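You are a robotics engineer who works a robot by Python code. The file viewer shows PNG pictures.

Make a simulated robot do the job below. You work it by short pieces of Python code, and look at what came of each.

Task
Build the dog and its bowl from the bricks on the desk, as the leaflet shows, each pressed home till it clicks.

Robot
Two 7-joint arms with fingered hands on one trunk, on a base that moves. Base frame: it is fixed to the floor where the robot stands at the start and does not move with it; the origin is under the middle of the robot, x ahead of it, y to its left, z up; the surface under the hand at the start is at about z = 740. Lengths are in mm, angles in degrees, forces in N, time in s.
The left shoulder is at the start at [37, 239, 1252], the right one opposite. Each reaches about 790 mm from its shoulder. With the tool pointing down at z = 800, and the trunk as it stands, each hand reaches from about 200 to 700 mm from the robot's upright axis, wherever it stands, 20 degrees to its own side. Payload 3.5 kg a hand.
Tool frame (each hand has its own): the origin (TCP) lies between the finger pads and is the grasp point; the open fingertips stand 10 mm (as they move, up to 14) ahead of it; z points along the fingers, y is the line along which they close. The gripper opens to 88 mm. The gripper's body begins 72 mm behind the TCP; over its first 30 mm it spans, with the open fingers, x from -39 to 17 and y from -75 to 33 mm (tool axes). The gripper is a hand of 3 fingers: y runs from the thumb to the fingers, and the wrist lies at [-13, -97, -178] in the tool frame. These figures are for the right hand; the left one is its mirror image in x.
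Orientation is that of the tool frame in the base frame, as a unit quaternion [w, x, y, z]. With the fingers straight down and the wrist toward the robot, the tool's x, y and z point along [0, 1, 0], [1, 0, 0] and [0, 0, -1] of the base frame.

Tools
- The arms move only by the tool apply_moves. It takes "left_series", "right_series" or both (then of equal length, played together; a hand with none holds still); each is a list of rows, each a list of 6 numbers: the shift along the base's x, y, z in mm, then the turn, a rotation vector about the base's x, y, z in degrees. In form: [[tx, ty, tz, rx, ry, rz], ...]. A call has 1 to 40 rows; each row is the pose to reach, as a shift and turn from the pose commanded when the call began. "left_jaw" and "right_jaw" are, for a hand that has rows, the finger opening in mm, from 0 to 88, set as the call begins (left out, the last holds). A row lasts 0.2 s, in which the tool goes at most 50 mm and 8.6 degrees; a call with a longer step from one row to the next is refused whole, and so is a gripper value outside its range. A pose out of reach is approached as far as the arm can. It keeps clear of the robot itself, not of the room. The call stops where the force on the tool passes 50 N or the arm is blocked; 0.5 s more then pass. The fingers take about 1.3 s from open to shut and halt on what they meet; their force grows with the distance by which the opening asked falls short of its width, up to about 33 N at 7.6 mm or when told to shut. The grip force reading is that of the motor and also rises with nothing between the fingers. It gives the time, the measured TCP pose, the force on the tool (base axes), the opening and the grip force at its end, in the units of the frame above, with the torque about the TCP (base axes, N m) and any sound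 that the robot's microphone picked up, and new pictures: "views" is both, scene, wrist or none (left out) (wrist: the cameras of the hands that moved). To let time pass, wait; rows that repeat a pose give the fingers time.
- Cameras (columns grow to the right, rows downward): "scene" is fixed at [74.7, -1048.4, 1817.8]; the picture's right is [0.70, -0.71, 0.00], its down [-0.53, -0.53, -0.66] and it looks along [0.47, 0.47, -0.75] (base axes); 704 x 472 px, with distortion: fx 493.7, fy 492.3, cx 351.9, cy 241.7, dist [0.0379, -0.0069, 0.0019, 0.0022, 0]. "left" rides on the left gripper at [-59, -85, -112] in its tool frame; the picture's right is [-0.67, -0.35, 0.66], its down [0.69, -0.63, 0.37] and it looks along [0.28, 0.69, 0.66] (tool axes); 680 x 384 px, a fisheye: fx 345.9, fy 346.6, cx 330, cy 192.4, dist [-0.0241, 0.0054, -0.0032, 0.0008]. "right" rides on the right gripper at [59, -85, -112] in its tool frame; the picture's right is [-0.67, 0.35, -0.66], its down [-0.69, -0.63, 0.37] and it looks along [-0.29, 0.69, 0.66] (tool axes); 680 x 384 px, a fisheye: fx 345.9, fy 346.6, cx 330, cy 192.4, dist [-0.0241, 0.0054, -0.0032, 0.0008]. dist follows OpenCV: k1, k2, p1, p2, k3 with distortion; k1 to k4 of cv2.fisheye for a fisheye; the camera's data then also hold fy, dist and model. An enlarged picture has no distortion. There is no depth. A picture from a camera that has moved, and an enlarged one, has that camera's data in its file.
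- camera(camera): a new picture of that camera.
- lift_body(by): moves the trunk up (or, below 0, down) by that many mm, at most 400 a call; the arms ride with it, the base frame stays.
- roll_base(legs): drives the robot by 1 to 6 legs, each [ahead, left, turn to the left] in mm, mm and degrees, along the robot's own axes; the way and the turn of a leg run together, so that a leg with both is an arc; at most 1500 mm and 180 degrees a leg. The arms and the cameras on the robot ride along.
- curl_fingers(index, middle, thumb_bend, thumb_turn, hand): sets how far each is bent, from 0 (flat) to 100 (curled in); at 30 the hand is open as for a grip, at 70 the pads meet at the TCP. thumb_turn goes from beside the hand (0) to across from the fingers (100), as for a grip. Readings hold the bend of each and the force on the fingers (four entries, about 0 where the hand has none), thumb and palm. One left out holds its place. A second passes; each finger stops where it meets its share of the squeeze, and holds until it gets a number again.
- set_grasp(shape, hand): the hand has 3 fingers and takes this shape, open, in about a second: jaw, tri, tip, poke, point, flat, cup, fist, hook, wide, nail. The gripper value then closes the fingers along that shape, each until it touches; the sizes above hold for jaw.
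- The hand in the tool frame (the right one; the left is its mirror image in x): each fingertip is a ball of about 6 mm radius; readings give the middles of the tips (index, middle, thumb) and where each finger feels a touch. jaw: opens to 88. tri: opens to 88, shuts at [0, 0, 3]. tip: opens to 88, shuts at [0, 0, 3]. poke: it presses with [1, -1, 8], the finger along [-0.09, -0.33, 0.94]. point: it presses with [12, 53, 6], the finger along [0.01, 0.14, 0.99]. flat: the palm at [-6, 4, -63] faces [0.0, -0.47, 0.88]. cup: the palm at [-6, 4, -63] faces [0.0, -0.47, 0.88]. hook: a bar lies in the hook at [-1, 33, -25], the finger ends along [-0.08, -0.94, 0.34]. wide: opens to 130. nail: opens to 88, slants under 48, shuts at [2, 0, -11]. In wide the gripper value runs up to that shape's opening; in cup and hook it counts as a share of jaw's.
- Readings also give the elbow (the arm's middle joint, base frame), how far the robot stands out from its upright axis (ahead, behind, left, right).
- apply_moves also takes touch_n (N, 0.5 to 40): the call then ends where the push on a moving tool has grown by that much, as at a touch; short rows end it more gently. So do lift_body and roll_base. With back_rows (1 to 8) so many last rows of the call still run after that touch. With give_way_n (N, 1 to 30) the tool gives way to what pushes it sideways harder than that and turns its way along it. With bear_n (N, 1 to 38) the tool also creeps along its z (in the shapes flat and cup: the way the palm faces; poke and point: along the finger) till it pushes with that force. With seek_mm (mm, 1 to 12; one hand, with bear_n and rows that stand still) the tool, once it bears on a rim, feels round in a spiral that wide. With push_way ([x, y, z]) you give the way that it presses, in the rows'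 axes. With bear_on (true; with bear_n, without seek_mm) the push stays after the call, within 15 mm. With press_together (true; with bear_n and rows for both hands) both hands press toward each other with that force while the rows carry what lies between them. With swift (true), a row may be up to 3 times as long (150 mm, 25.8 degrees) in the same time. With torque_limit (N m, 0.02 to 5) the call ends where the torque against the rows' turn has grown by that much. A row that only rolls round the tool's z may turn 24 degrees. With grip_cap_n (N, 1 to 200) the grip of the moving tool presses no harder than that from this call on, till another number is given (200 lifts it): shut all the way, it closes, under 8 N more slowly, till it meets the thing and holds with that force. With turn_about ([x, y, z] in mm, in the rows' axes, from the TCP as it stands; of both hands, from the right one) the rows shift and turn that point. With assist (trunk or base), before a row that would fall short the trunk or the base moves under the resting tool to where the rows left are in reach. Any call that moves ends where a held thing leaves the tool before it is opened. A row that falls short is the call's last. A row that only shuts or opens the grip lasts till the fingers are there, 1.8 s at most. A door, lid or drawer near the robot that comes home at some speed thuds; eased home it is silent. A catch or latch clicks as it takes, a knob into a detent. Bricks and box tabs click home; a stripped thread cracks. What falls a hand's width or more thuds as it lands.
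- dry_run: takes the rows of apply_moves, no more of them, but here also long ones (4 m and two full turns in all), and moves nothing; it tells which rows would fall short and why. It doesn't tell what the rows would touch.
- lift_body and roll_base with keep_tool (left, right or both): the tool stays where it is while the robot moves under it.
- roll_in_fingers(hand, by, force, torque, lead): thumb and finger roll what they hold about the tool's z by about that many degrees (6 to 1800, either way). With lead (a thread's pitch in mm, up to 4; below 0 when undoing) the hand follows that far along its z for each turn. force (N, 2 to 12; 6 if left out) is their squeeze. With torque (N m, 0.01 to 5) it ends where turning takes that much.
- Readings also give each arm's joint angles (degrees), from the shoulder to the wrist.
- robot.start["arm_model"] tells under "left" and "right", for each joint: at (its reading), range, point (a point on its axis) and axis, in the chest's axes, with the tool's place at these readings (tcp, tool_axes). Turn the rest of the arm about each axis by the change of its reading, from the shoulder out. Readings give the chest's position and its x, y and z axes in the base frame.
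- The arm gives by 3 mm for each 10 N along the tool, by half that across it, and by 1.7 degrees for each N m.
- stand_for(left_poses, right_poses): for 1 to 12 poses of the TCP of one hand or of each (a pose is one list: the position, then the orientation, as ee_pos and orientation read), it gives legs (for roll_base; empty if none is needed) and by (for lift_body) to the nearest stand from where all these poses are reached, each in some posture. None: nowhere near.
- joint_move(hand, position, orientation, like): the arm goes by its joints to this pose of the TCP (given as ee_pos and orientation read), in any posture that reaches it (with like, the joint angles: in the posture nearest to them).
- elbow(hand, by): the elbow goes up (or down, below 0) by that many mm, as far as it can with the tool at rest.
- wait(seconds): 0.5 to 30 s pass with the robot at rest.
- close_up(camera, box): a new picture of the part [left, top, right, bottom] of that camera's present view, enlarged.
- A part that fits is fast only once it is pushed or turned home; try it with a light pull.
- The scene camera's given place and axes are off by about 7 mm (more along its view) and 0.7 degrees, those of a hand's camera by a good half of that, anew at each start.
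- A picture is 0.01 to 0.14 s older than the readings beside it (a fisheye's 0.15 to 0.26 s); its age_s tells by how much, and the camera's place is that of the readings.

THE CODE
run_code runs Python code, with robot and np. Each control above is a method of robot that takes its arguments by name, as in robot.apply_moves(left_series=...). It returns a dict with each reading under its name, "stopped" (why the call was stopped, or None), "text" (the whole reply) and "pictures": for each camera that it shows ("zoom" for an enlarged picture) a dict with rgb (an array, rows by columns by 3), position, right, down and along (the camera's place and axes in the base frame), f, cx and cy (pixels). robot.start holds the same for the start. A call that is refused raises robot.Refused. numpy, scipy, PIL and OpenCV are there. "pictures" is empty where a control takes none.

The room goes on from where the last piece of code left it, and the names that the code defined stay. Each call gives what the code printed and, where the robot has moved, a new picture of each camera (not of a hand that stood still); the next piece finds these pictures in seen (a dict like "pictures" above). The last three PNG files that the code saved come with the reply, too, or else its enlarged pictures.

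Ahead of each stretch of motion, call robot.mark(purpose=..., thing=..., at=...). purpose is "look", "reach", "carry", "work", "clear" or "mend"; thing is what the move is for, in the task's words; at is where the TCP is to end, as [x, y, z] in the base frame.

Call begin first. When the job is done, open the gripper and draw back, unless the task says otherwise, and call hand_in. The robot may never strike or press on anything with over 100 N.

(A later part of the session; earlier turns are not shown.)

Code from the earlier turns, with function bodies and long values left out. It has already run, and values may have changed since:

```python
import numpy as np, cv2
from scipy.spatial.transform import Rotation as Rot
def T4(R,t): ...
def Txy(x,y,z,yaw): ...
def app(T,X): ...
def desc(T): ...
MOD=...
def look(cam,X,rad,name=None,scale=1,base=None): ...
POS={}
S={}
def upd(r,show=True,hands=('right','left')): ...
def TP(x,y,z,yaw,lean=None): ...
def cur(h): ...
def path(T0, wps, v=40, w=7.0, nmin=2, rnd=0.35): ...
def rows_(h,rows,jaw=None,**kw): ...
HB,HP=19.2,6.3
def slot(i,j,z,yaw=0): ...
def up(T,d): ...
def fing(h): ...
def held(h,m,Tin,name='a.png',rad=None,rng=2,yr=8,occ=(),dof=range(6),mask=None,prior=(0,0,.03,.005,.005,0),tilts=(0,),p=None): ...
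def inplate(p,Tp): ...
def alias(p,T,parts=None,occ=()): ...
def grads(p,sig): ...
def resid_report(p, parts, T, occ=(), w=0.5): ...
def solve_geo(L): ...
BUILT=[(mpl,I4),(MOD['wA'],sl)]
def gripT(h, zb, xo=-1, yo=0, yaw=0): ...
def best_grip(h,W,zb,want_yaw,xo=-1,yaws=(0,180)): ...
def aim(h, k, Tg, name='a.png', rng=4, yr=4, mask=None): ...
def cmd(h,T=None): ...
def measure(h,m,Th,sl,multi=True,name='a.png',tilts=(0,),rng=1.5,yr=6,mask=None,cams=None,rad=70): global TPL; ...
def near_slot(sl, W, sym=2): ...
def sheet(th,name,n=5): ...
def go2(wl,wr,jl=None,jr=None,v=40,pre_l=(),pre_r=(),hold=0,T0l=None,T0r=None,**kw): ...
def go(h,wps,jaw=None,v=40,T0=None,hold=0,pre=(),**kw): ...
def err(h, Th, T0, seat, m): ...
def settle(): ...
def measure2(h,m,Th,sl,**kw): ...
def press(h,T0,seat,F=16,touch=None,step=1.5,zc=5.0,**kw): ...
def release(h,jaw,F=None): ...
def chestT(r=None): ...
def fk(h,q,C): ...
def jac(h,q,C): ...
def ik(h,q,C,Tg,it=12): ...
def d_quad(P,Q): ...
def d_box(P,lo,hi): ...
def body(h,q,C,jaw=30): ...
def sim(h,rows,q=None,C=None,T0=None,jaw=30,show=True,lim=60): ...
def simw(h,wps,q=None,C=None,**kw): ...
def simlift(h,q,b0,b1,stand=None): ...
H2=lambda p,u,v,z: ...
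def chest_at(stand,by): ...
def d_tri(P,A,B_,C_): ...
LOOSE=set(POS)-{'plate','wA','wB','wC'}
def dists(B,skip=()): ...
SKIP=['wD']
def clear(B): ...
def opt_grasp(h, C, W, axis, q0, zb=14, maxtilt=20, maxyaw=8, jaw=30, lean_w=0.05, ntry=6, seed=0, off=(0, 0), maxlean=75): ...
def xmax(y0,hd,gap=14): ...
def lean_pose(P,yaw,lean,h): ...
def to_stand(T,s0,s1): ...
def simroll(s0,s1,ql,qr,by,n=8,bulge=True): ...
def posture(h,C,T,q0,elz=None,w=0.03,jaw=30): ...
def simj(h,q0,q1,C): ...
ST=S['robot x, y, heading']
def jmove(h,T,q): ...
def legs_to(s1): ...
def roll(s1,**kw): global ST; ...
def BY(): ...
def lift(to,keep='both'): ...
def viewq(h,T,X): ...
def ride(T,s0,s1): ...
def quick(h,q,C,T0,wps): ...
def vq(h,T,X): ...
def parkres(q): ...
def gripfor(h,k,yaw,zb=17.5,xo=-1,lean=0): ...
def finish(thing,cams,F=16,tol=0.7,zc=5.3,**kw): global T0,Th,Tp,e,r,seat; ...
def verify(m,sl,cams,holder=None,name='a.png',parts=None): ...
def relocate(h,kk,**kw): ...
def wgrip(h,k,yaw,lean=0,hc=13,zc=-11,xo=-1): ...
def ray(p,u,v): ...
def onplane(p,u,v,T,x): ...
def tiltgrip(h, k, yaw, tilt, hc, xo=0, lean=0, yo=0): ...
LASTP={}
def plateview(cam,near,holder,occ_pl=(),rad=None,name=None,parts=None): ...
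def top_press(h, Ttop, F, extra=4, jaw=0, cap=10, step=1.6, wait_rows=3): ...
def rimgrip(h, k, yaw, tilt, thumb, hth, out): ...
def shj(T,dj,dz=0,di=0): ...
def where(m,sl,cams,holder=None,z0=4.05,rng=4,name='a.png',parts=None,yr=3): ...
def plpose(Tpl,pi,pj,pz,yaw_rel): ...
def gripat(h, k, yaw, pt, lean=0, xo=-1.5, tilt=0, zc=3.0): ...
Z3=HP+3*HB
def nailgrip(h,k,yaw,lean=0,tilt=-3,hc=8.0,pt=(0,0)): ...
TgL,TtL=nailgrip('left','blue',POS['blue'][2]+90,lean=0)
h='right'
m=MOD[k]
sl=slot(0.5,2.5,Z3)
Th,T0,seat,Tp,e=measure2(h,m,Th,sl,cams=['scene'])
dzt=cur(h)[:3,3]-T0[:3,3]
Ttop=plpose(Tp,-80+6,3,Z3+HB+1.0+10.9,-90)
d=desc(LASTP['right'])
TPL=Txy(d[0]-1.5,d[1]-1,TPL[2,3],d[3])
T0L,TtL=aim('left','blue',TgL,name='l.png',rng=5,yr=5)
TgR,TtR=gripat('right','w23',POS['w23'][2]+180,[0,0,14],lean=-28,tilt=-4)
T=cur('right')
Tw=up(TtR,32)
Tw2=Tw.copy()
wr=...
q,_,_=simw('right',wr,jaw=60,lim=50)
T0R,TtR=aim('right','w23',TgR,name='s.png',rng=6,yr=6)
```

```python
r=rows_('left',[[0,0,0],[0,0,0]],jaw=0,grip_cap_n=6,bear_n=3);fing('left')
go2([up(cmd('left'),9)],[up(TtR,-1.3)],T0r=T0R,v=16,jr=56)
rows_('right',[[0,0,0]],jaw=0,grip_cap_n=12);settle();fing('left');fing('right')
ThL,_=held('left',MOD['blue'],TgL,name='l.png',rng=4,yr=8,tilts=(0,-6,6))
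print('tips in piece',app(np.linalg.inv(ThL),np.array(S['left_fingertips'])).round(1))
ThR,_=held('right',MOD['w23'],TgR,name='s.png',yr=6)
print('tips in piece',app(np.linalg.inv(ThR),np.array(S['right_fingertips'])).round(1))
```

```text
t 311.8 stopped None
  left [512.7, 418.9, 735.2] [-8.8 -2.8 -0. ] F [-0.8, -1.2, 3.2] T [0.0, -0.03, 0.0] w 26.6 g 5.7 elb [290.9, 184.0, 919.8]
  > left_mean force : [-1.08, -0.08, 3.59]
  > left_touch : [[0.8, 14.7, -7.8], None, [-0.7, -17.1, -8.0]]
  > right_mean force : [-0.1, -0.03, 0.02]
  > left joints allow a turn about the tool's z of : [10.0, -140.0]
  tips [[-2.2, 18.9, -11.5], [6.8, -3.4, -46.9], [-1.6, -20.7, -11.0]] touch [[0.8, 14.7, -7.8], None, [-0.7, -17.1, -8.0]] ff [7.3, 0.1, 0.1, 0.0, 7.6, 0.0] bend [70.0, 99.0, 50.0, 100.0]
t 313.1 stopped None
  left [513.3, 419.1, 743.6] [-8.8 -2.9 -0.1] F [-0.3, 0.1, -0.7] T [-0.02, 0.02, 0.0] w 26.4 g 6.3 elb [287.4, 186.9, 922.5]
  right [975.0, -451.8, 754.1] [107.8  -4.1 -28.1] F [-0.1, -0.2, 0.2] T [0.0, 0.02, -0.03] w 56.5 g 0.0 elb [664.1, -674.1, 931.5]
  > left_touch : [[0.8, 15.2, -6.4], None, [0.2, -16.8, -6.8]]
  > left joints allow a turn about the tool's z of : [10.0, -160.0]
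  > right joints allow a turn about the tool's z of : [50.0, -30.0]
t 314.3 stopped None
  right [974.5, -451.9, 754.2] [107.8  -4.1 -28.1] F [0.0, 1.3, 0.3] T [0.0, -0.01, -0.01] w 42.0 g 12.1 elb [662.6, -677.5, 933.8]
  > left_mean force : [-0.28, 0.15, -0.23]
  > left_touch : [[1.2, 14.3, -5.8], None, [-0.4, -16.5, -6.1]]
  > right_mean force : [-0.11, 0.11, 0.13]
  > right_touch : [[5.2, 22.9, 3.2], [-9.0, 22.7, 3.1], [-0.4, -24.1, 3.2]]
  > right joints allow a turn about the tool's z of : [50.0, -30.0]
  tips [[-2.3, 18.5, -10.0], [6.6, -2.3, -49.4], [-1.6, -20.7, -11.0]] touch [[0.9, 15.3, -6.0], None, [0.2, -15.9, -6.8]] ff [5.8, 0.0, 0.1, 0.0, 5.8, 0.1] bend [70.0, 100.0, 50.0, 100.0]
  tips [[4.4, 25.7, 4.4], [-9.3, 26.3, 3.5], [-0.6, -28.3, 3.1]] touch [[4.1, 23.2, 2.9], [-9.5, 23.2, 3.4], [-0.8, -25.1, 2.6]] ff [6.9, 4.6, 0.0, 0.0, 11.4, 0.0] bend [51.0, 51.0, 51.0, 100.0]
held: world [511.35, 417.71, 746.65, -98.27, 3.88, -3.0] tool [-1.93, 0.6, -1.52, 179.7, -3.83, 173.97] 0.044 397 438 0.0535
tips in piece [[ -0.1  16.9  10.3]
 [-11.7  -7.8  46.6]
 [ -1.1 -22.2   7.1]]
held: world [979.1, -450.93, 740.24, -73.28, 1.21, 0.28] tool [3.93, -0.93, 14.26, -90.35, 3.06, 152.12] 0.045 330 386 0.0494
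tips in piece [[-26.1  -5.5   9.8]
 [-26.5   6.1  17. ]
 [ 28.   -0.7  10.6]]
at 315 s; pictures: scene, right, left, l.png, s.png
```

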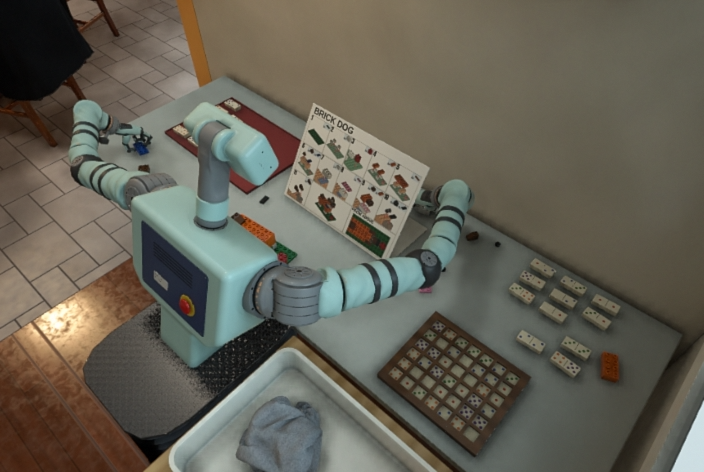

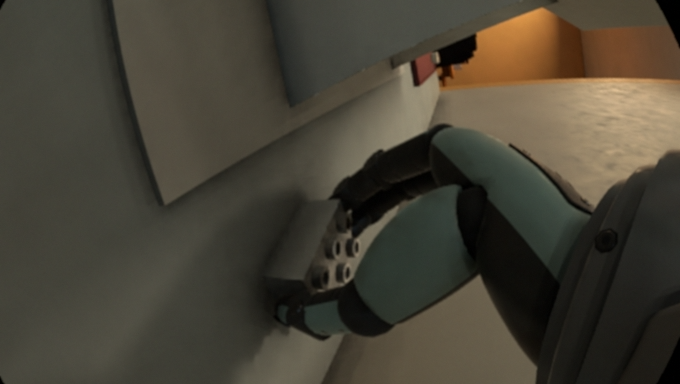

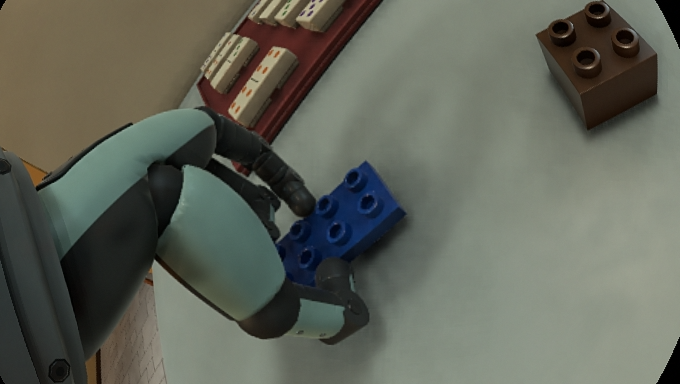

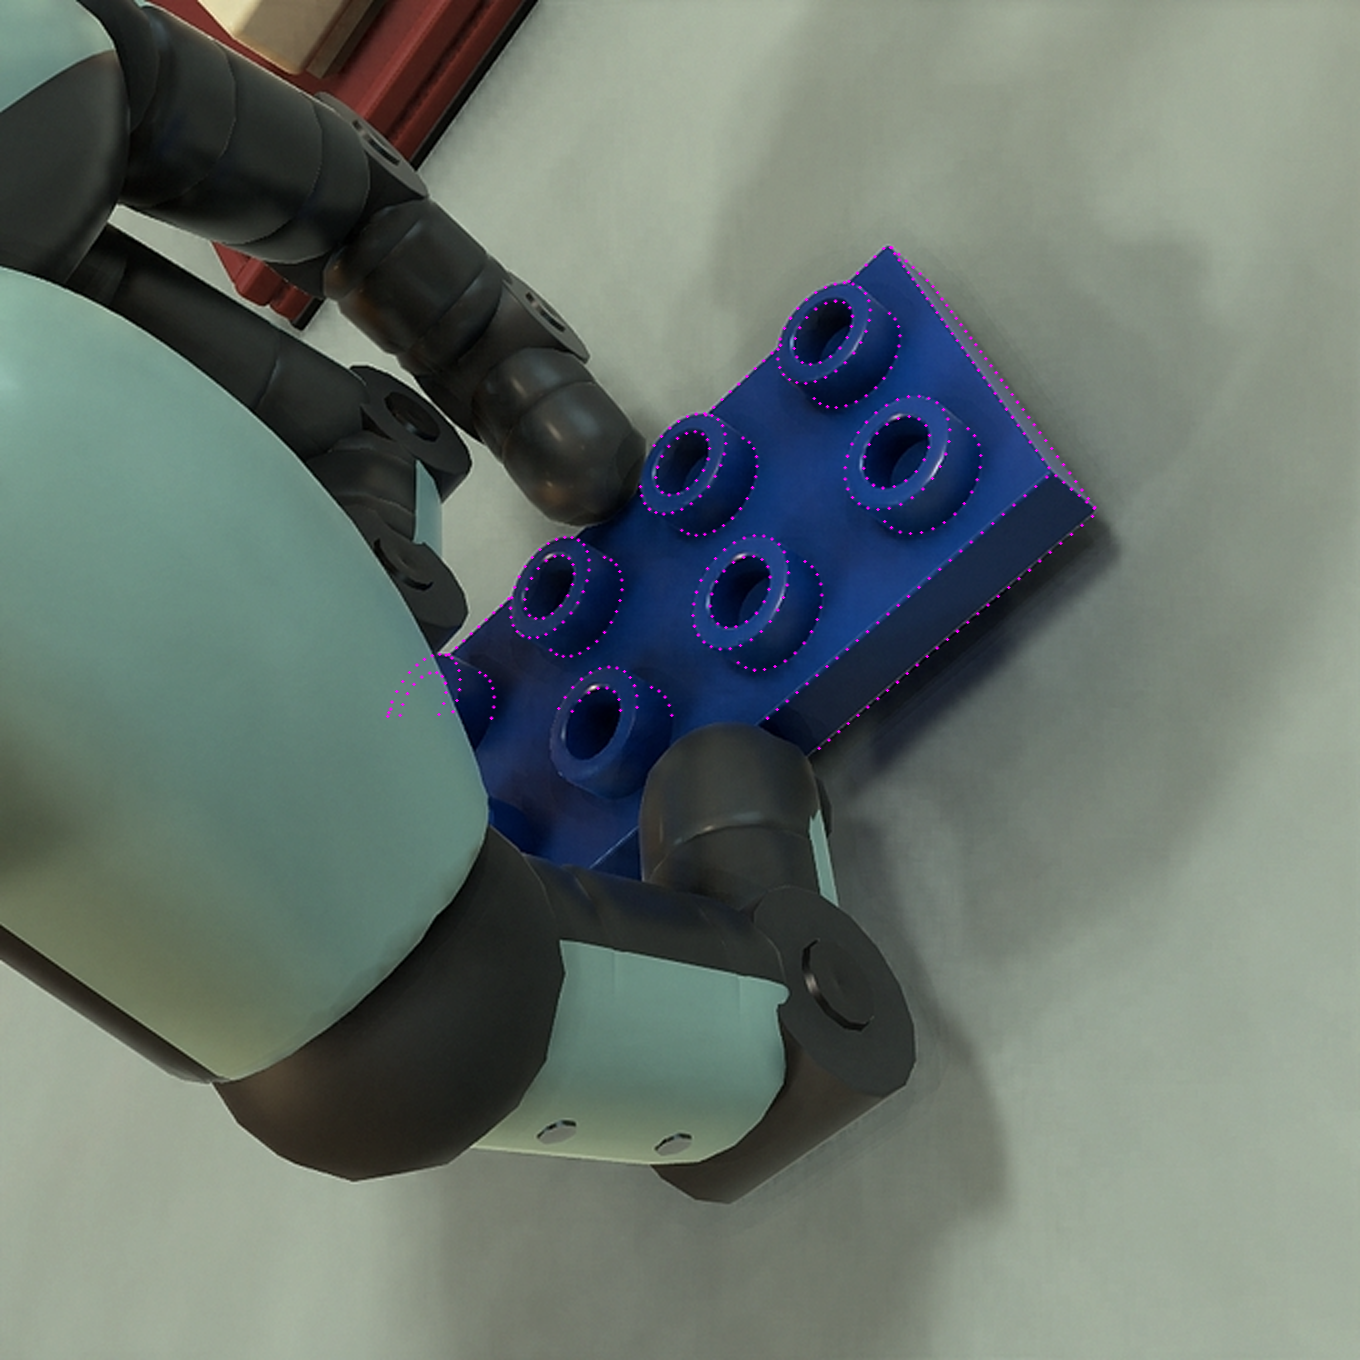

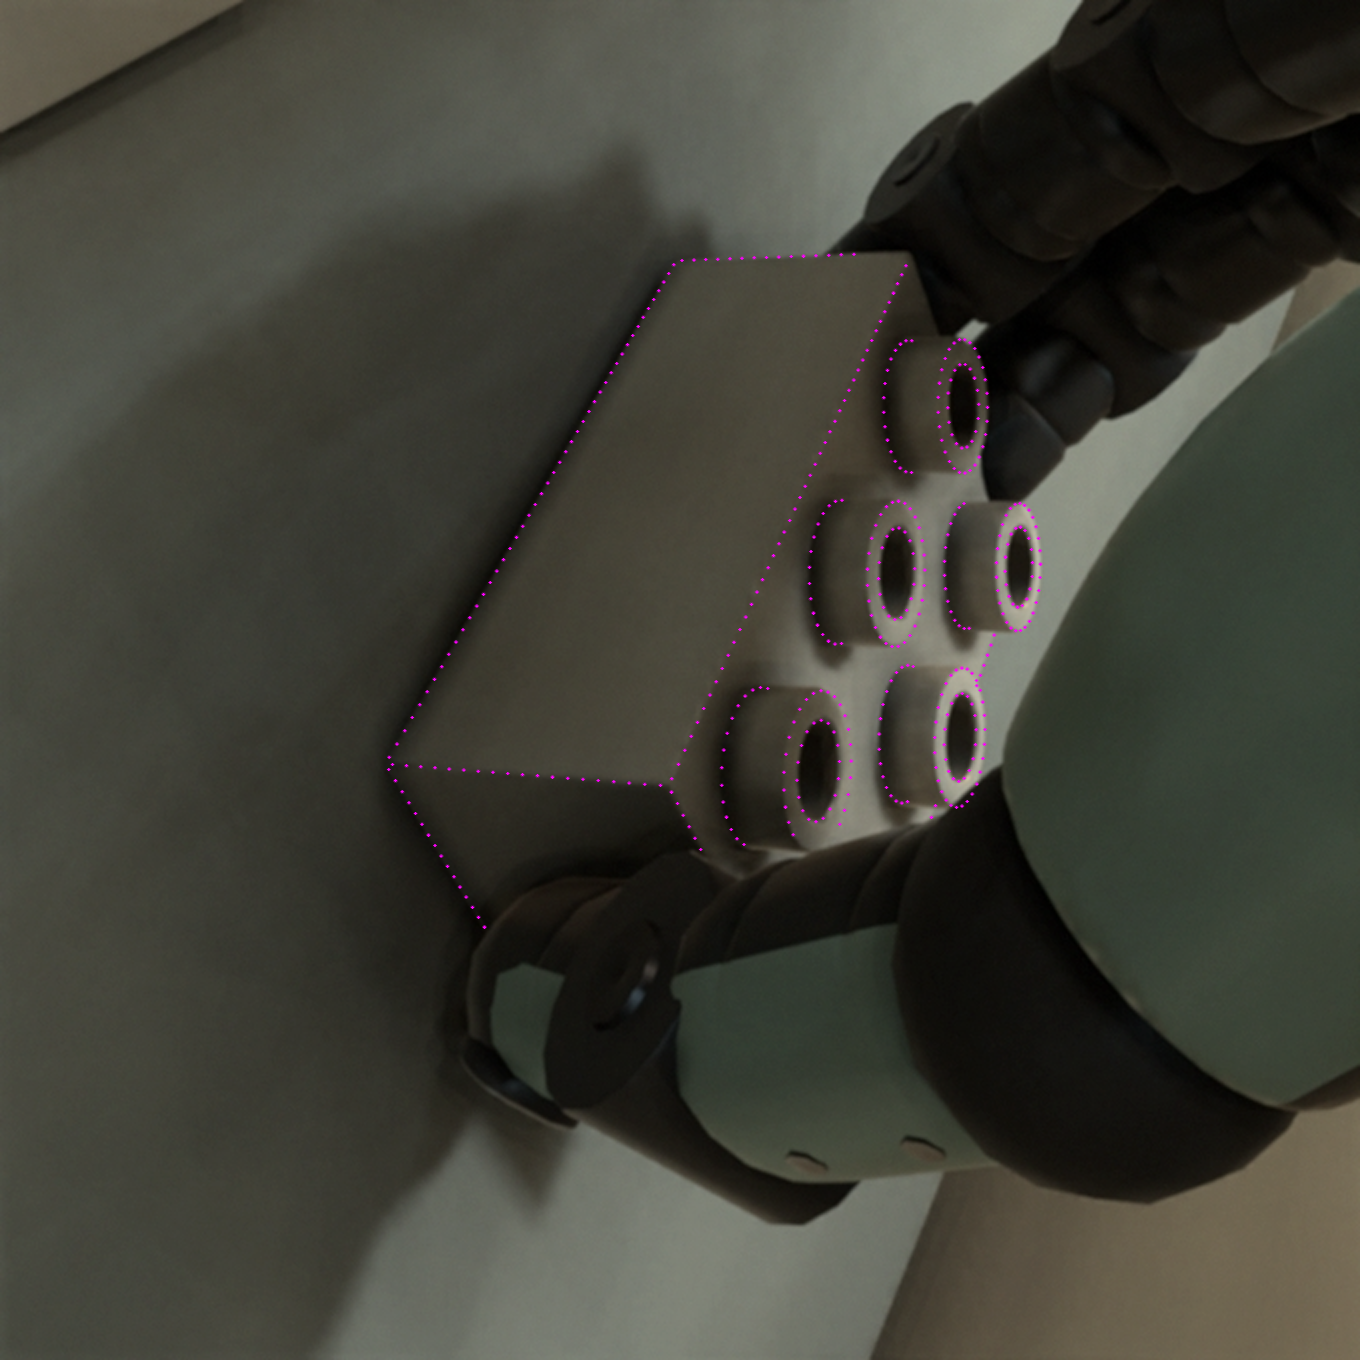

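```python
ql=np.array(S['left_joint angles'],float);qr=np.array(S['right_joint angles'],float)
slB=slot(6.5,2.5,Z3,90);slB=max([slB,slB@Txy(0,0,0,180)],key=lambda s:-(TPL@s@np.linalg.inv(ThL))[1,1]);seatL=TPL@slB@np.linalg.inv(ThL);print(desc(seatL))
slW=near_slot(slot(7,2.5,Z3+HP),cur('right')@ThR);seatR=TPL@slW@np.linalg.inv(ThR);print(desc(seatR))
PX=app(TPL,np.array([[16,-32,70],[16,32,70],[0,0,70]]))
for P,yw,ln in(((600,-420,925),100,-28),((620,-420,925),90,-15),((640,-420,925),80,0),((650,-400,925),70,10)):
    print(P,yw,ln,vq('right',lean_pose(P,yw,ln,'right'),PX).round().tolist())
T=cur('right');Tb=up(T,40);Tb[:3,3]+=[-15,-110,10]
TwR=lean_pose((650,-410,790),72,5,'right');TwL=TP(560,130,790,-45)
wr=[up(T,35),Tb,lean_pose((880,-630,805),105,-25,'right'),lean_pose((700,-600,800),90,-8,'right'),TwR]
wl=[up(cur('left'),45),TwL]
q1,_,_=simw('right',wr,jaw=44,lim=45);q2,_,_=simw('left',wl,jaw=30,lim=45)
for by in(-90,-60):
    C=chest_at(ST,by);print('by',by)
    q,_=ik('left',q2,C,up(TwL,by+225),40);simw('left',[up(seatL,45),seatL],q,C,lim=30)
    q,_=ik('right',q1,C,up(TwR,by+225),40);simw('right',[up(seatR,45),seatR],q,C,lim=30)
```

```text
[528.8, -244.44, 802.06, 7.56, 3.78, 173.94]
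[525.01, -253.35, 824.53, -172.14, 27.86, 176.75]
(600, -420, 925) 100 -28 [[261.0, 32.0, 330.0], [283.0, 94.0, 341.0], [280.0, 58.0, 347.0]]
(620, -420, 925) 90 -15 [[223.0, 23.0, 332.0], [263.0, 75.0, 337.0], [251.0, 42.0, 346.0]]
(640, -420, 925) 80 0 [[172.0, 43.0, 341.0], [227.0, 78.0, 340.0], [206.0, 51.0, 351.0]]
(650, -400, 925) 70 10 [[120.0, 88.0, 333.0], [184.0, 107.0, 328.0], [157.0, 86.0, 340.0]]
right ikerr 0.2 elbow [ 601. -794.  976.] wrist [ 647. -511.  966.] q [ 77.  71. -61. 137.  92. -61.  35.] {'leaflet': (41, 'forearm'), 'props': (24, 'finger'), 'ear2': (40, 'finger'), 'pink': (42, 'finger')}
left ikerr 0.1 elbow [218. 166. 935.] wrist [501. 207. 968.] q [-28.  65.  50. 117. 132. -87. -25.] {'br': (32, 'finger')}
by -90
left ikerr 0.1 elbow [345.  83. 927.] wrist [ 537. -127.  968.] q [ 16.  43. -35. 127.  88. -79.  -9.] {'build': (-7, 'finger')}
right ikerr 0.1 elbow [ 567. -639.  984.] wrist [ 471. -369.  983.] q [ 58.  27. -86. 127.  33. -72.  34.] {'build': (5, 'finger')}
by -60
left ikerr 0.1 elbow [326.  66. 945.] wrist [ 537. -127.  968.] q [ 12.  39. -35. 121.  87. -79. -17.] {'build': (-7, 'finger')}
right ikerr 0.2 elbow [ 541. -647.  999.] wrist [ 471. -369.  983.] q [ 52.  26. -86. 121.  29. -66.  29.] {'build': (5, 'finger')}
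at 315 s; pictures: none, as the robot has not moved
```

```python
robot.mark(purpose='carry',thing='blue 2x4 plate (left hand); white 2x3 brick brought near (right hand)',at=[float(v) for v in seatL[:3,3]])
go2(wl,wr,v=36)
lift(-80,keep=None);settle();fing('left')
ThL,_=held('left',MOD['blue'],ThL,name='l.png',rng=2,yr=6,tilts=(0,-5,5))
print('tips in piece',app(np.linalg.inv(ThL),np.array(S['left_fingertips'])).round(1))
plateview('right',TPL[:3,3],None);
seatL=TPL@slB@np.linalg.inv(ThL);print(desc(seatL))
```

```text
t 319.8 stopped None
  left [561.1, 130.5, 789.6] [-45.    0.1   0. ] F [0.9, 0.1, 0.1] T [0.0, 0.0, -0.01] w 26.3 g 6.3 elb [214.8, 164.7, 934.2]
  right [651.0, -409.5, 788.9] [72.1  0.4  5. ] F [-0.7, -0.3, 0.7] T [0.05, -0.02, -0.01] w 40.9 g 12.0 elb [601.1, -792.4, 978.0]
  > left_touch : [[2.3, 15.8, -5.6], None, [0.8, -16.1, -6.1]]
  > right_touch : [[3.3, 23.4, 3.1], [-10.1, 23.2, 2.9], [0.0, -24.8, 2.7]]
  > left joints allow a turn about the tool's z of : [60.0, -130.0]
  > right joints allow a turn about the tool's z of : [20.0, -110.0]
t 322.1 stopped None
  right [650.9, -408.0, 932.3] [72.3 -0.1  4.9] F [0.2, -0.3, 0.2] T [0.0, 0.01, 0.02] w 40.9 g 12.3 elb [549.2, -781.3, 1134.4]
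  left [561.7, 131.0, 935.6] [-45.1   0.2   0.2] F [-0.6, -1.1, 0.3] T [0.01, -0.01, -0.02] w 26.3 g 5.5 elb [211.8, 180.2, 1104.8]
  > left_touch : [[2.2, 16.9, -4.5], None, [1.3, -15.5, -5.8]]
  > right_touch : [[3.5, 23.1, 3.6], [-10.1, 23.4, 3.6], [-0.5, -24.1, 3.4]]
 by -80.0 [253.3, -349.7, 1167.1]
  tips [[-2.3, 18.5, -10.0], [6.6, -2.3, -49.4], [-2.6, -20.8, -11.4]] touch [[2.3, 16.5, -4.3], None, [1.1, -16.1, -5.7]] ff [5.5, 0.0, 0.1, 0.1, 5.3, 0.0] bend [70.0, 100.0, 50.0, 100.0]
held: world [558.38, 128.63, 935.48, -134.97, 12.33, -5.84] tool [-1.04, 0.78, -0.5, 179.79, -12.05, 174.24] 0.04 398 445 0.0529
tips in piece [[ -0.7  16.7  11.3]
 [-17.7  -7.7  45.7]
 [ -0.8 -22.6   8.7]]
right plate [526.25, -227.89, 738.23, -81.77, -0.01, 0.07] 0.094 4724 5122
[527.86, -244.29, 802.98, 6.82, 11.97, 174.06]
at 323 s; pictures: scene, right, left, l.png
```

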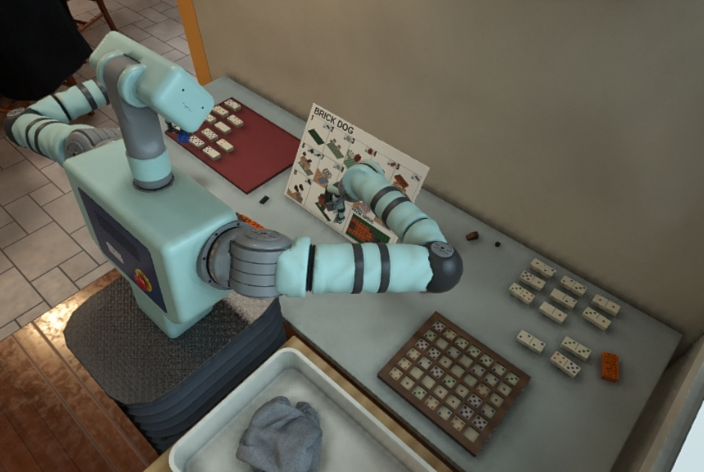

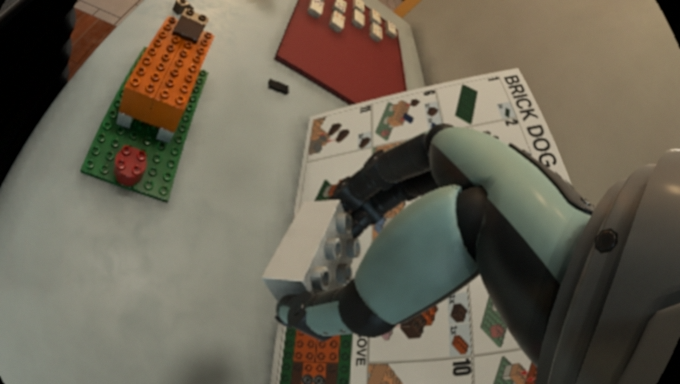

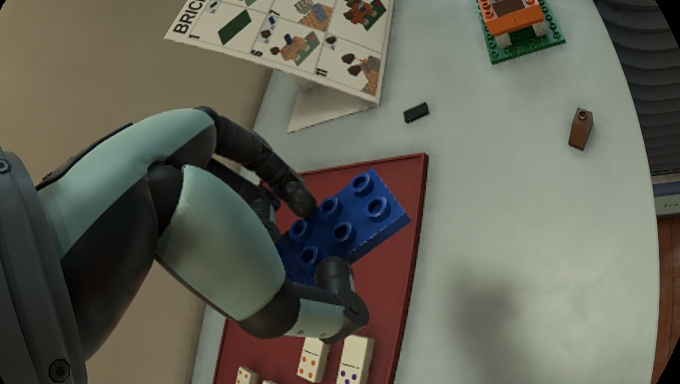

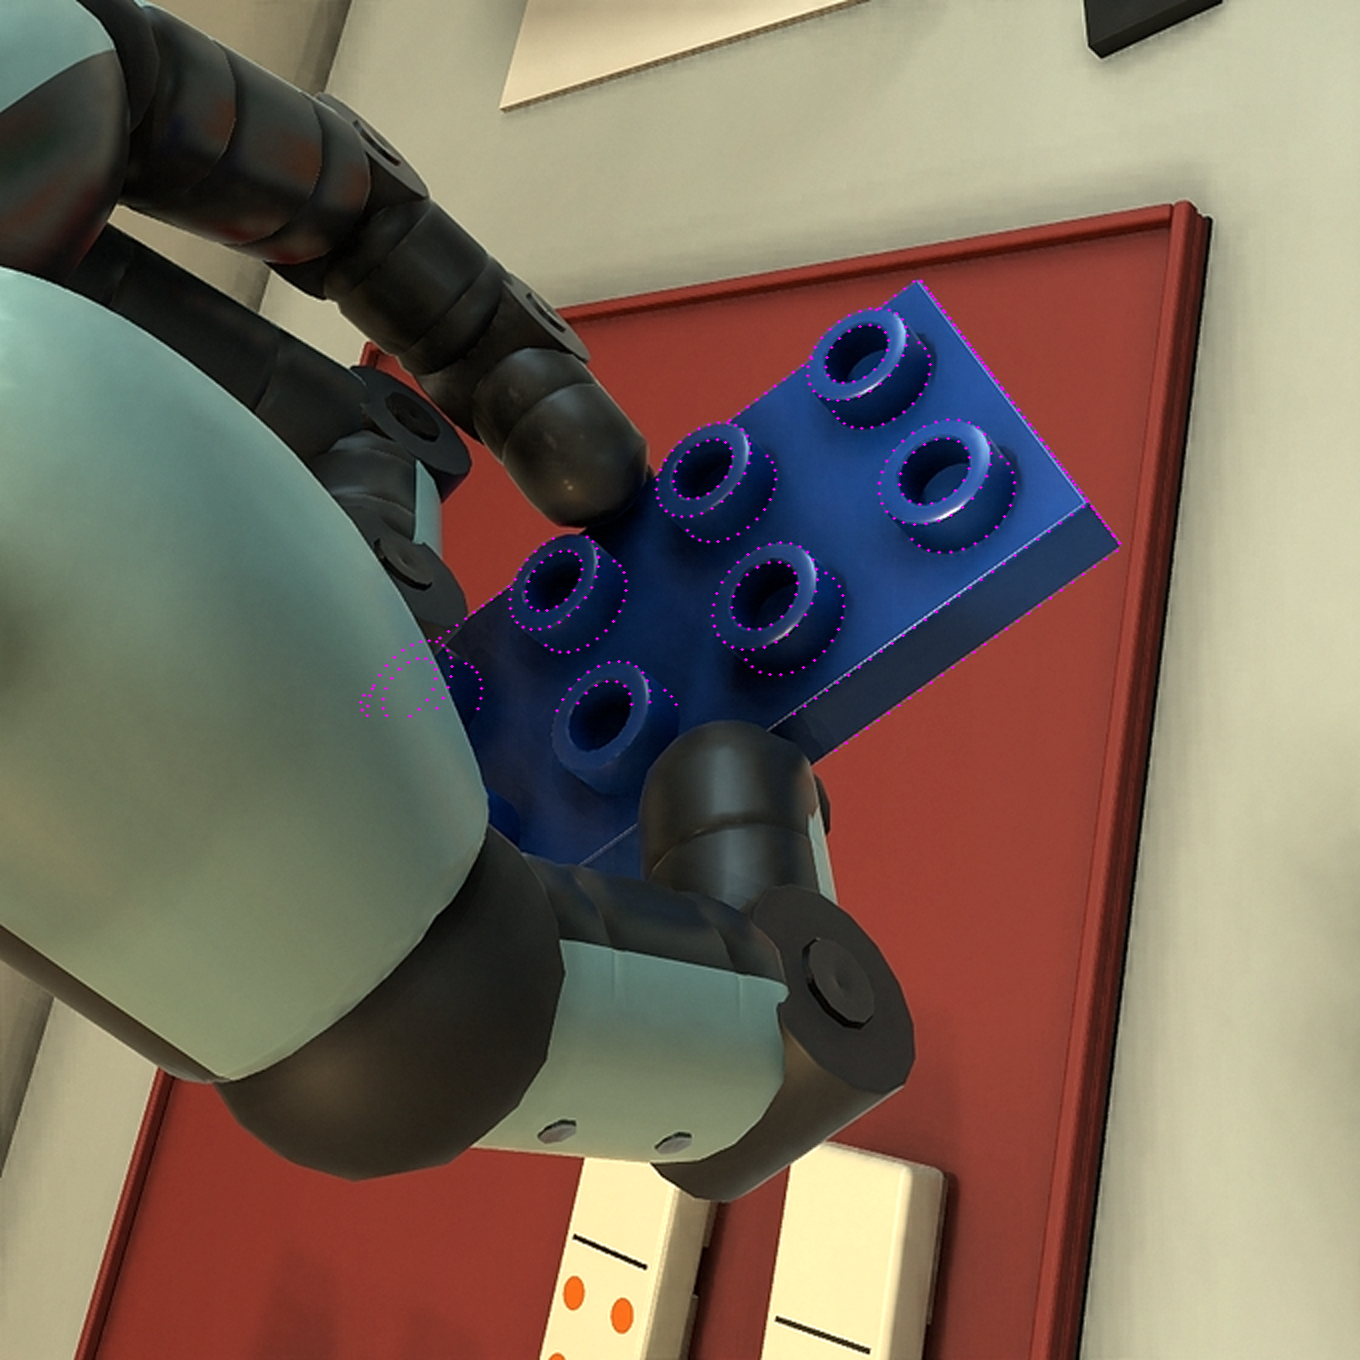

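```python
h='left';k='blue';m=MOD[k];Th=ThL;sl=slB;seat=seatL
T_=seat.copy();T_[:3,3]+=[0,70,55]
go(h,[T_,up(seat,35),up(seat,13)],v=34);fing(h)
Th,T0,seat,Tp,e=measure2(h,m,Th,sl,cams=['right'],tilts=(0,-6,6),yr=6)
```

```text
t 325.9 stopped None
  left [527.5, -246.2, 816.4] [-81.9  -5.8 -12.5] F [-1.0, -0.5, -0.4] T [0.03, 0.02, 0.0] w 25.3 g 5.7 elb [371.2, 90.8, 952.9]
  > left_touch : [[0.8, 15.3, -4.2], None, [0.4, -16.0, -6.2]]
  > right_touch : [[4.2, 22.9, 4.2], [-10.8, 23.2, 3.4], [0.7, -24.6, 2.7]]
  > left joints allow a turn about the tool's z of : [240.0, -120.0]
  tips [[-2.0, 17.7, -9.1], [6.6, -2.3, -49.4], [-1.5, -19.9, -11.7]] touch [[0.8, 15.3, -4.2], None, [0.4, -16.0, -6.2]] ff [5.3, 0.1, 0.1, 0.1, 4.7, 0.0] bend [70.0, 100.0, 50.0, 100.0]
plate [523.95, -230.44, 740.46, -81.63, -0.21, 0.13] 0.082 1676 1866 age 0.211
held: world [526.3, -246.42, 817.0, -170.64, 9.79, 0.87] tool [0.29, 0.57, 0.82, 179.71, -22.17, 174.99] 0.056 363 425 0.0498
 single brick - seat: xyz [ 0.19 -0.35 12.59] rot [ 0.84 -9.64  0.93]
right plate [527.75, -228.82, 738.54, -81.82, -0.13, 0.19] 0.113 2573 3123
 multi 0.07 brick - seat: xyz [ 0.25 -0.51 12.45] rot [ 0.77 -9.69  0.92]
 miss,zmin,zmax [1.14, 8.35, 16.54] F [0.3, -0.2, -0.3]
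at 326 s; pictures: scene, left, a.png
```

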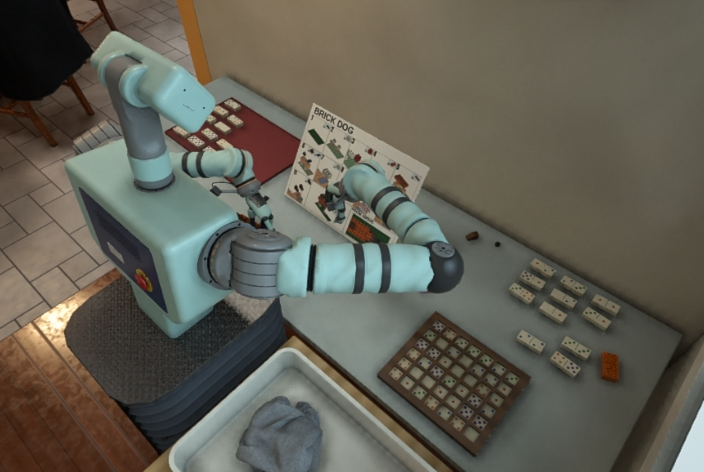

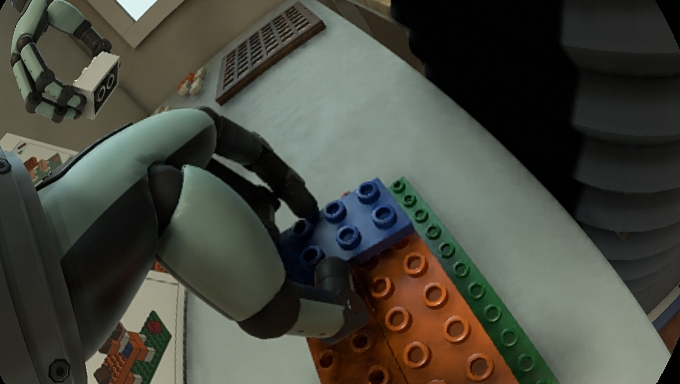

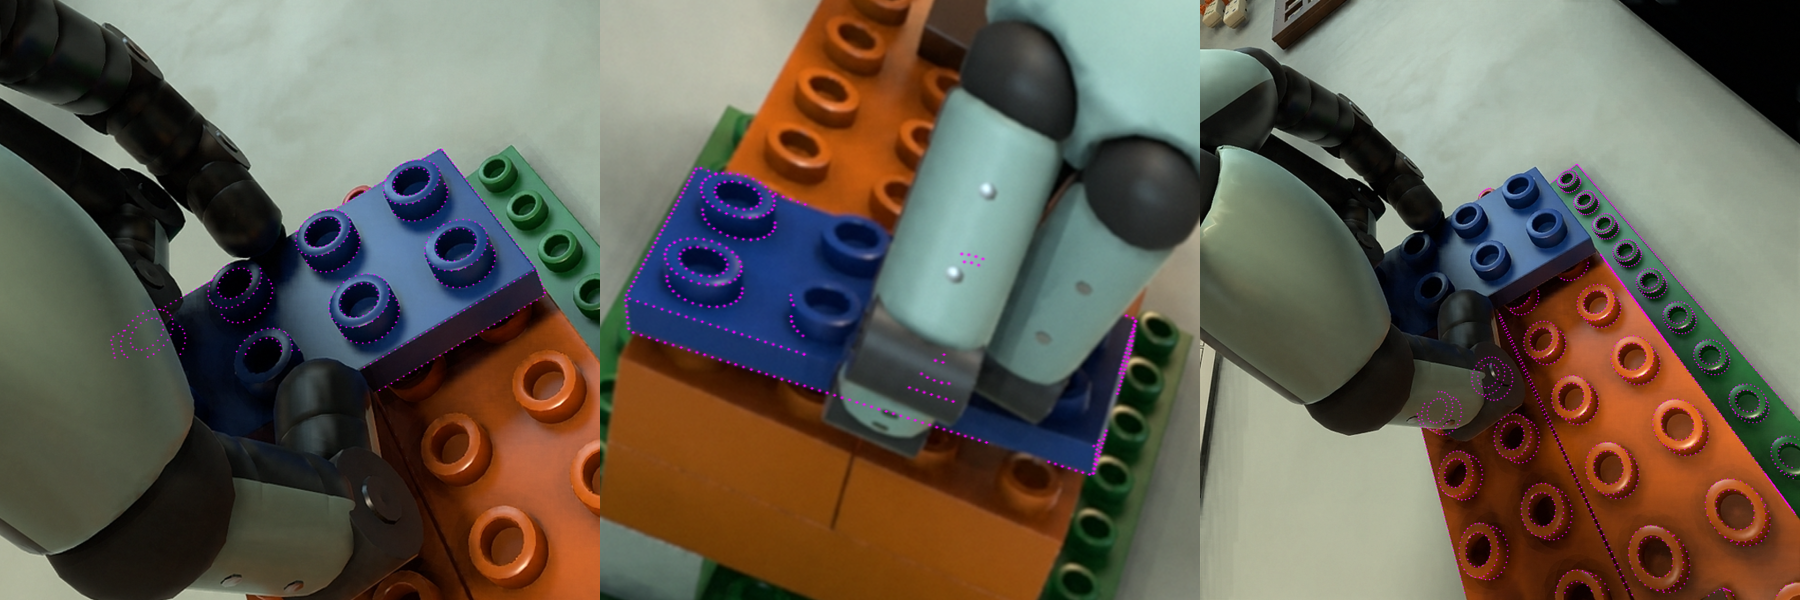

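```python
piv=np.array([0,0,4.5]);Wn=T0@Th;Ws=seat@Th
d=app(Ws,piv+[0,0,4.0])-app(Wn,piv);yw=-0.9;print(d.round(2))
rows=[[d[0],d[1],z,0,0,yw] for z in(-1.5,-3,-4.5,-5.8,-7,-8,-8.9,-9.8)]
r=rows_(h,rows,touch_n=3.5)
Rr=Rot.from_matrix(Ws[:3,:3]@Wn[:3,:3].T).as_matrix();Pw=app(Wn,piv)
Th=np.linalg.inv(T0)@T4(Rr,Pw-Rr@Pw)@Wn
Th,T0,seat,Tp,e=measure2(h,m,Th,sl,cams=['right'],tilts=(0,-4,4),yr=4);fing(h)
```

```text
[ 0.49  0.59 -8.38]
t 328.7 stopped stopped in row 8 (left hand): the force on the tool changed by as much as was asked; the commanded pose now lies on the row's line, as far along as the tool got
  left [529.5, -244.6, 808.7] [-82.8  -5.8 -12.3] F [-0.5, 1.0, 2.0] T [-0.04, 0.0, 0.0] w 20.8 g 4.6 elb [370.6, 88.6, 950.4]
  > left_touch : [[0.3, 11.5, -7.3], None, [1.8, -14.2, -5.2]]
  > right_touch : [[5.5, 22.9, 2.7], [-10.5, 23.4, 4.2], [0.2, -24.7, 2.4]]
  > left joints allow a turn about the tool's z of : [240.0, -120.0]
  > stopped in row 8 (left hand) : the force on the tool changed by as much as was asked; the commanded pose now lies on the row's line, as far along as the tool got
plate [525.29, -230.92, 739.81, -81.31, -0.13, 0.11] 0.087 1396 1544 age 0.198
held: world [527.49, -246.36, 807.53, -171.39, -0.2, -1.33] tool [0.34, 2.05, 2.38, 178.57, -12.38, 173.25] 0.051 354 394 0.0542
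 single brick - seat: xyz [-0.08  0.25  3.78] rot [ 1.4   0.52 -0.07]
right plate [528.95, -230.52, 738.64, -81.48, -0.12, 0.21] 0.106 2580 3052
 multi 0.068 brick - seat: xyz [-0.   -0.01  3.54] rot [1.29 0.38 0.02]
 miss,zmin,zmax [0.02, 3.29, 3.79] F [-0.3, 0.0, 2.2]
  tips [[-1.9, 13.6, -11.1], [7.3, -2.7, -45.5], [-0.8, -18.5, -11.8]] touch [[-0.3, 12.4, -7.5], None, [1.8, -14.9, -5.1]] ff [6.3, 0.0, 0.0, 0.0, 1.3, 0.1] bend [72.0, 98.0, 50.0, 100.0]
at 329 s; pictures: scene, left, a.png
```

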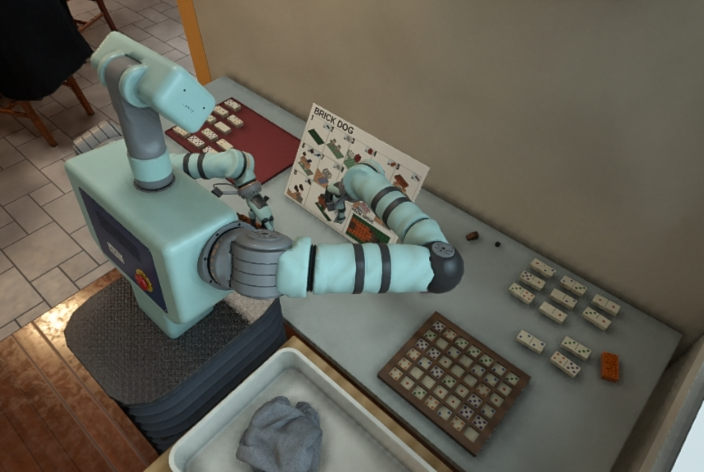

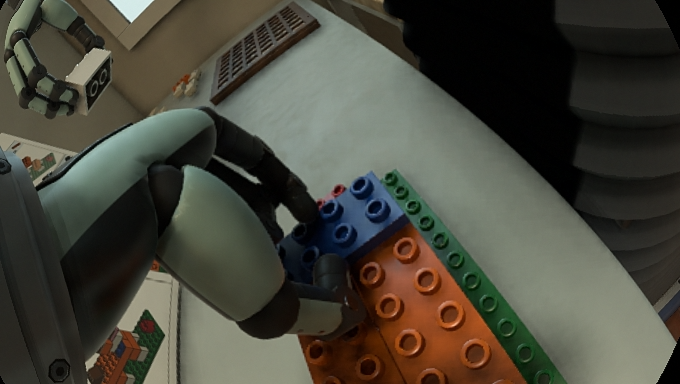

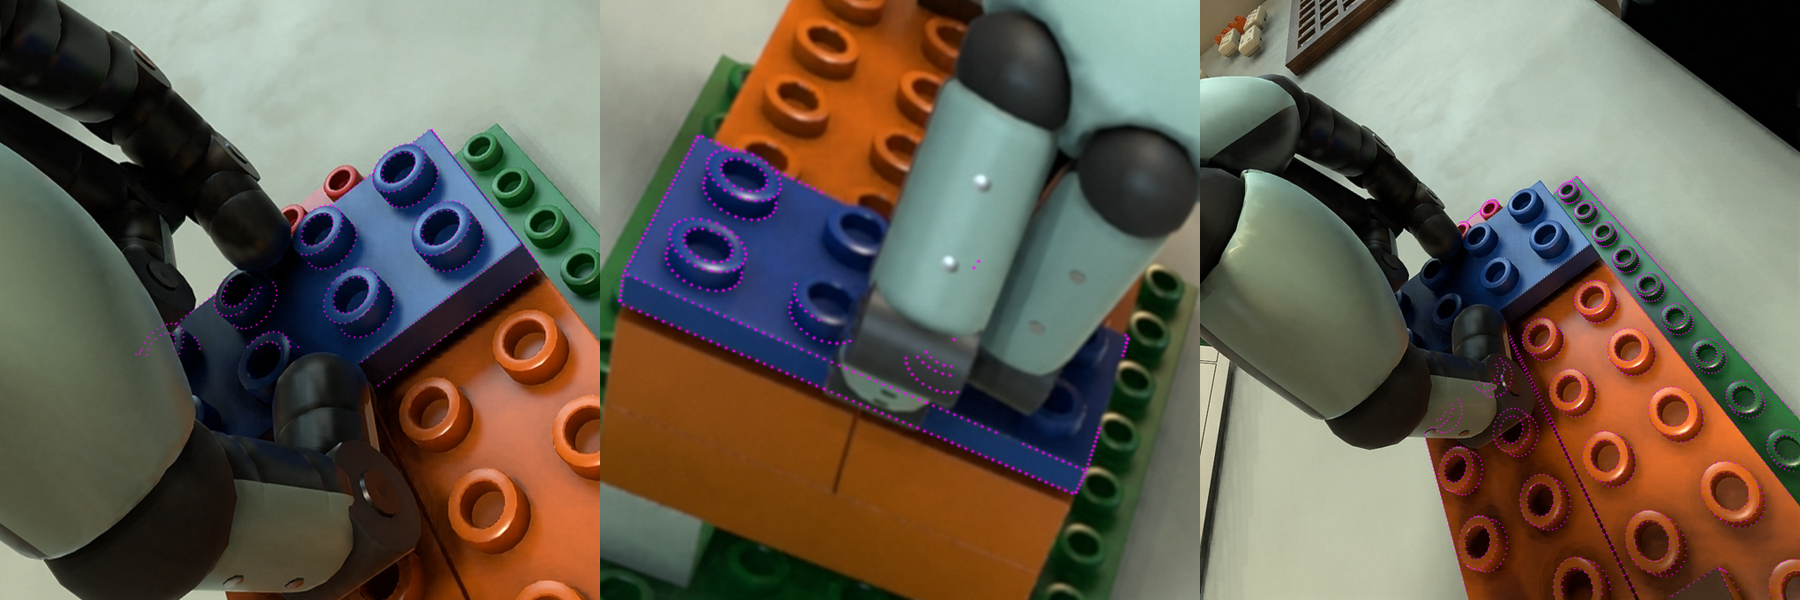

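```python
dzt=cur(h)[:3,3]-T0[:3,3]
Ttop=plpose(Tp,16+0.5,-1.5,Z3+HP+3.5+4.05+10.9,0);Ttop[:3,3]+=dzt;print(desc(Ttop),desc(cur(h)))
robot.mark(purpose='work',thing='press home from above: blue 2x4 plate',at=[float(v) for v in up(Ttop,-6)[:3,3]])
T=cur(h)
go(h,[up(T,12),up(Ttop,10)],jaw=34,pre=[[0,0,0.8],[0,0,1.5]],v=12)
upd(robot.set_grasp(shape='jaw',hand=h),False)
Bp,Ts=where(m,sl,['left','right'],'left',z0=3.6,rng=2)
```

```text
[528.42, -247.51, 827.68, 8.69, 0.0, 180.0] [529.7, -244.3, 808.9, 5.94, 12.28, 174.06]
t 332.2 stopped None
  left [526.8, -248.0, 836.6] [-81.2   0.    0. ] F [-0.1, -0.7, 1.0] T [-0.01, 0.02, 0.03] w 33.2 g 0.1 elb [378.0, 92.9, 957.2]
  > right_touch : [[5.5, 22.9, 2.4], [-9.2, 23.0, 4.5], [0.1, -25.4, 2.1]]
  > left joints allow a turn about the tool's z of : [260.0, -100.0]
left plate [526.71, -231.66, 739.83, -81.32, -0.23, 0.18] 0.098 2298 2600
right plate [528.84, -230.08, 738.43, -81.47, -0.06, 0.23] 0.114 2691 3427
where: plate-frame offset [-0.03 -0.    3.57] rot [-0.33  1.13 -0.  ] corner z [3.7  3.08 4.06 3.44] 0.087 709 825
at 333 s; pictures: scene, left, a.png
```

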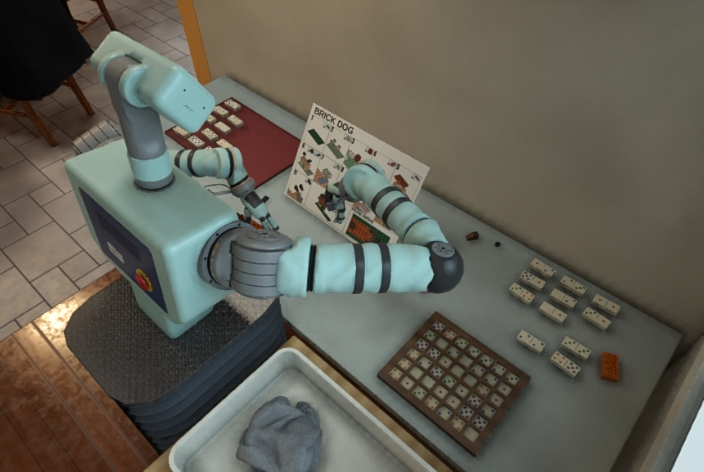

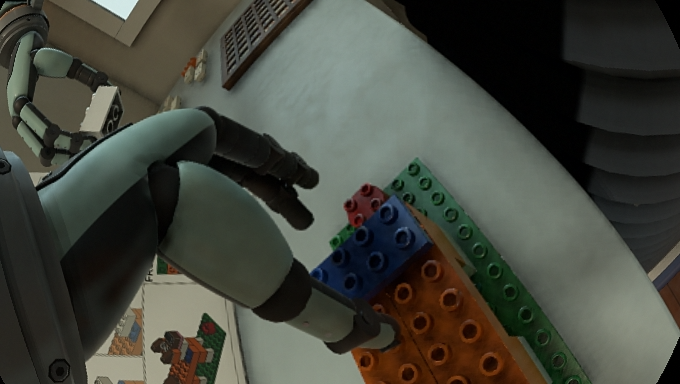

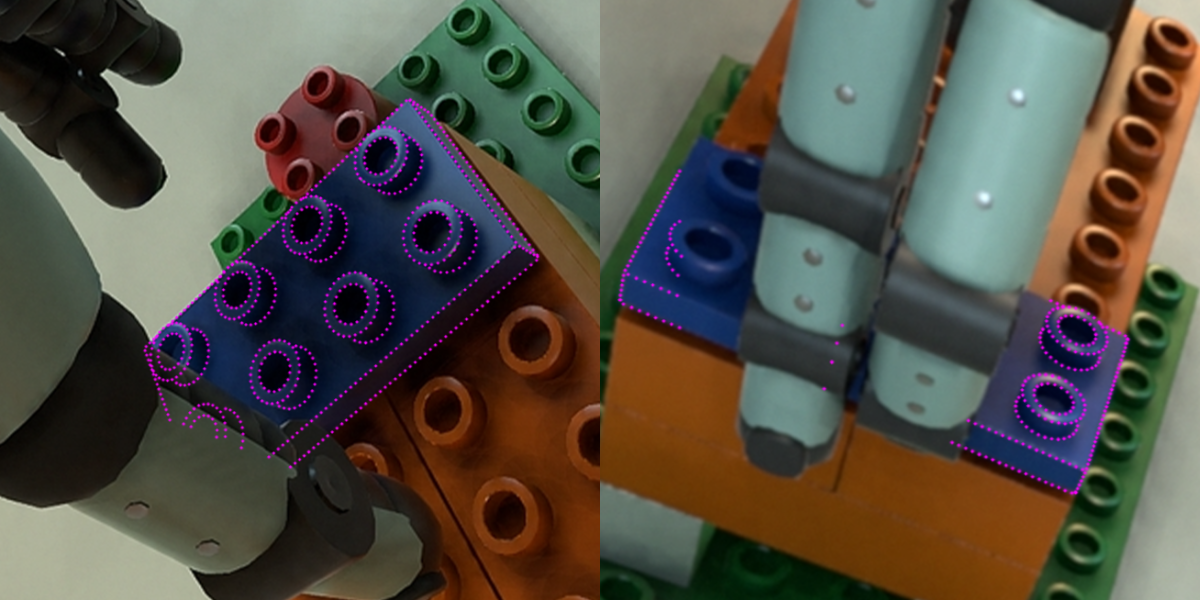

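```python
dzt=cur(h)[:3,3]-Ts[0][0]['tool'][:3,3]
Ttop=plpose(Ts[0][1],16+0.5,-1.5,Z3+HP+3.5+4.05+10.9,0);Ttop[:3,3]+=dzt
r=top_press(h,Ttop,32,extra=8,wait_rows=5)
settle();fing(h);verify(m,sl,['left','right'],'left');
```

```text
t 340.7 stopped stopped in row 22 (left hand): the force on the tool changed by as much as was asked; the commanded pose now lies on the row's line, as far along as the tool got
  left [528.9, -249.4, 824.1] [-81.1  -0.6  -0. ] F [0.0, -0.3, 3.8] T [-0.04, 0.01, 0.0] w 0.1 g 9.9 elb [374.5, 90.9, 956.5]
  > right_touch : [[4.3, 21.8, 3.3], [-8.2, 23.0, 4.8], [0.1, -24.7, 3.2]]
  > left joints allow a turn about the tool's z of : [250.0, -110.0]
  > stopped in row 22 (left hand) : the force on the tool changed by as much as was asked; the commanded pose now lies on the row's line, as far along as the tool got
  tips [[-5.4, 0.1, 2.8], [9.6, 0.4, 3.2], [2.4, -3.3, 1.3]] touch [[-0.3, 12.4, -7.5], None, [1.8, -14.9, -5.1]] ff [0.1, 0.0, 0.0, 0.0, 0.0, 0.0] bend [71.0, 72.0, 71.0, 100.0]
left plate [524.72, -229.86, 739.58, -81.17, -0.09, 0.23] 0.095 2043 2246
right plate [529.16, -229.01, 738.17, -81.39, -0.02, 0.18] 0.098 2494 3174
verify: xyz [ 0.24 -0.11  0.46] rot [-0.91 -1.41  0.48] corner z [-0.07 -0.57  1.49  0.99] 0.144 451 774
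at 341 s; pictures: scene, left, a.png
```

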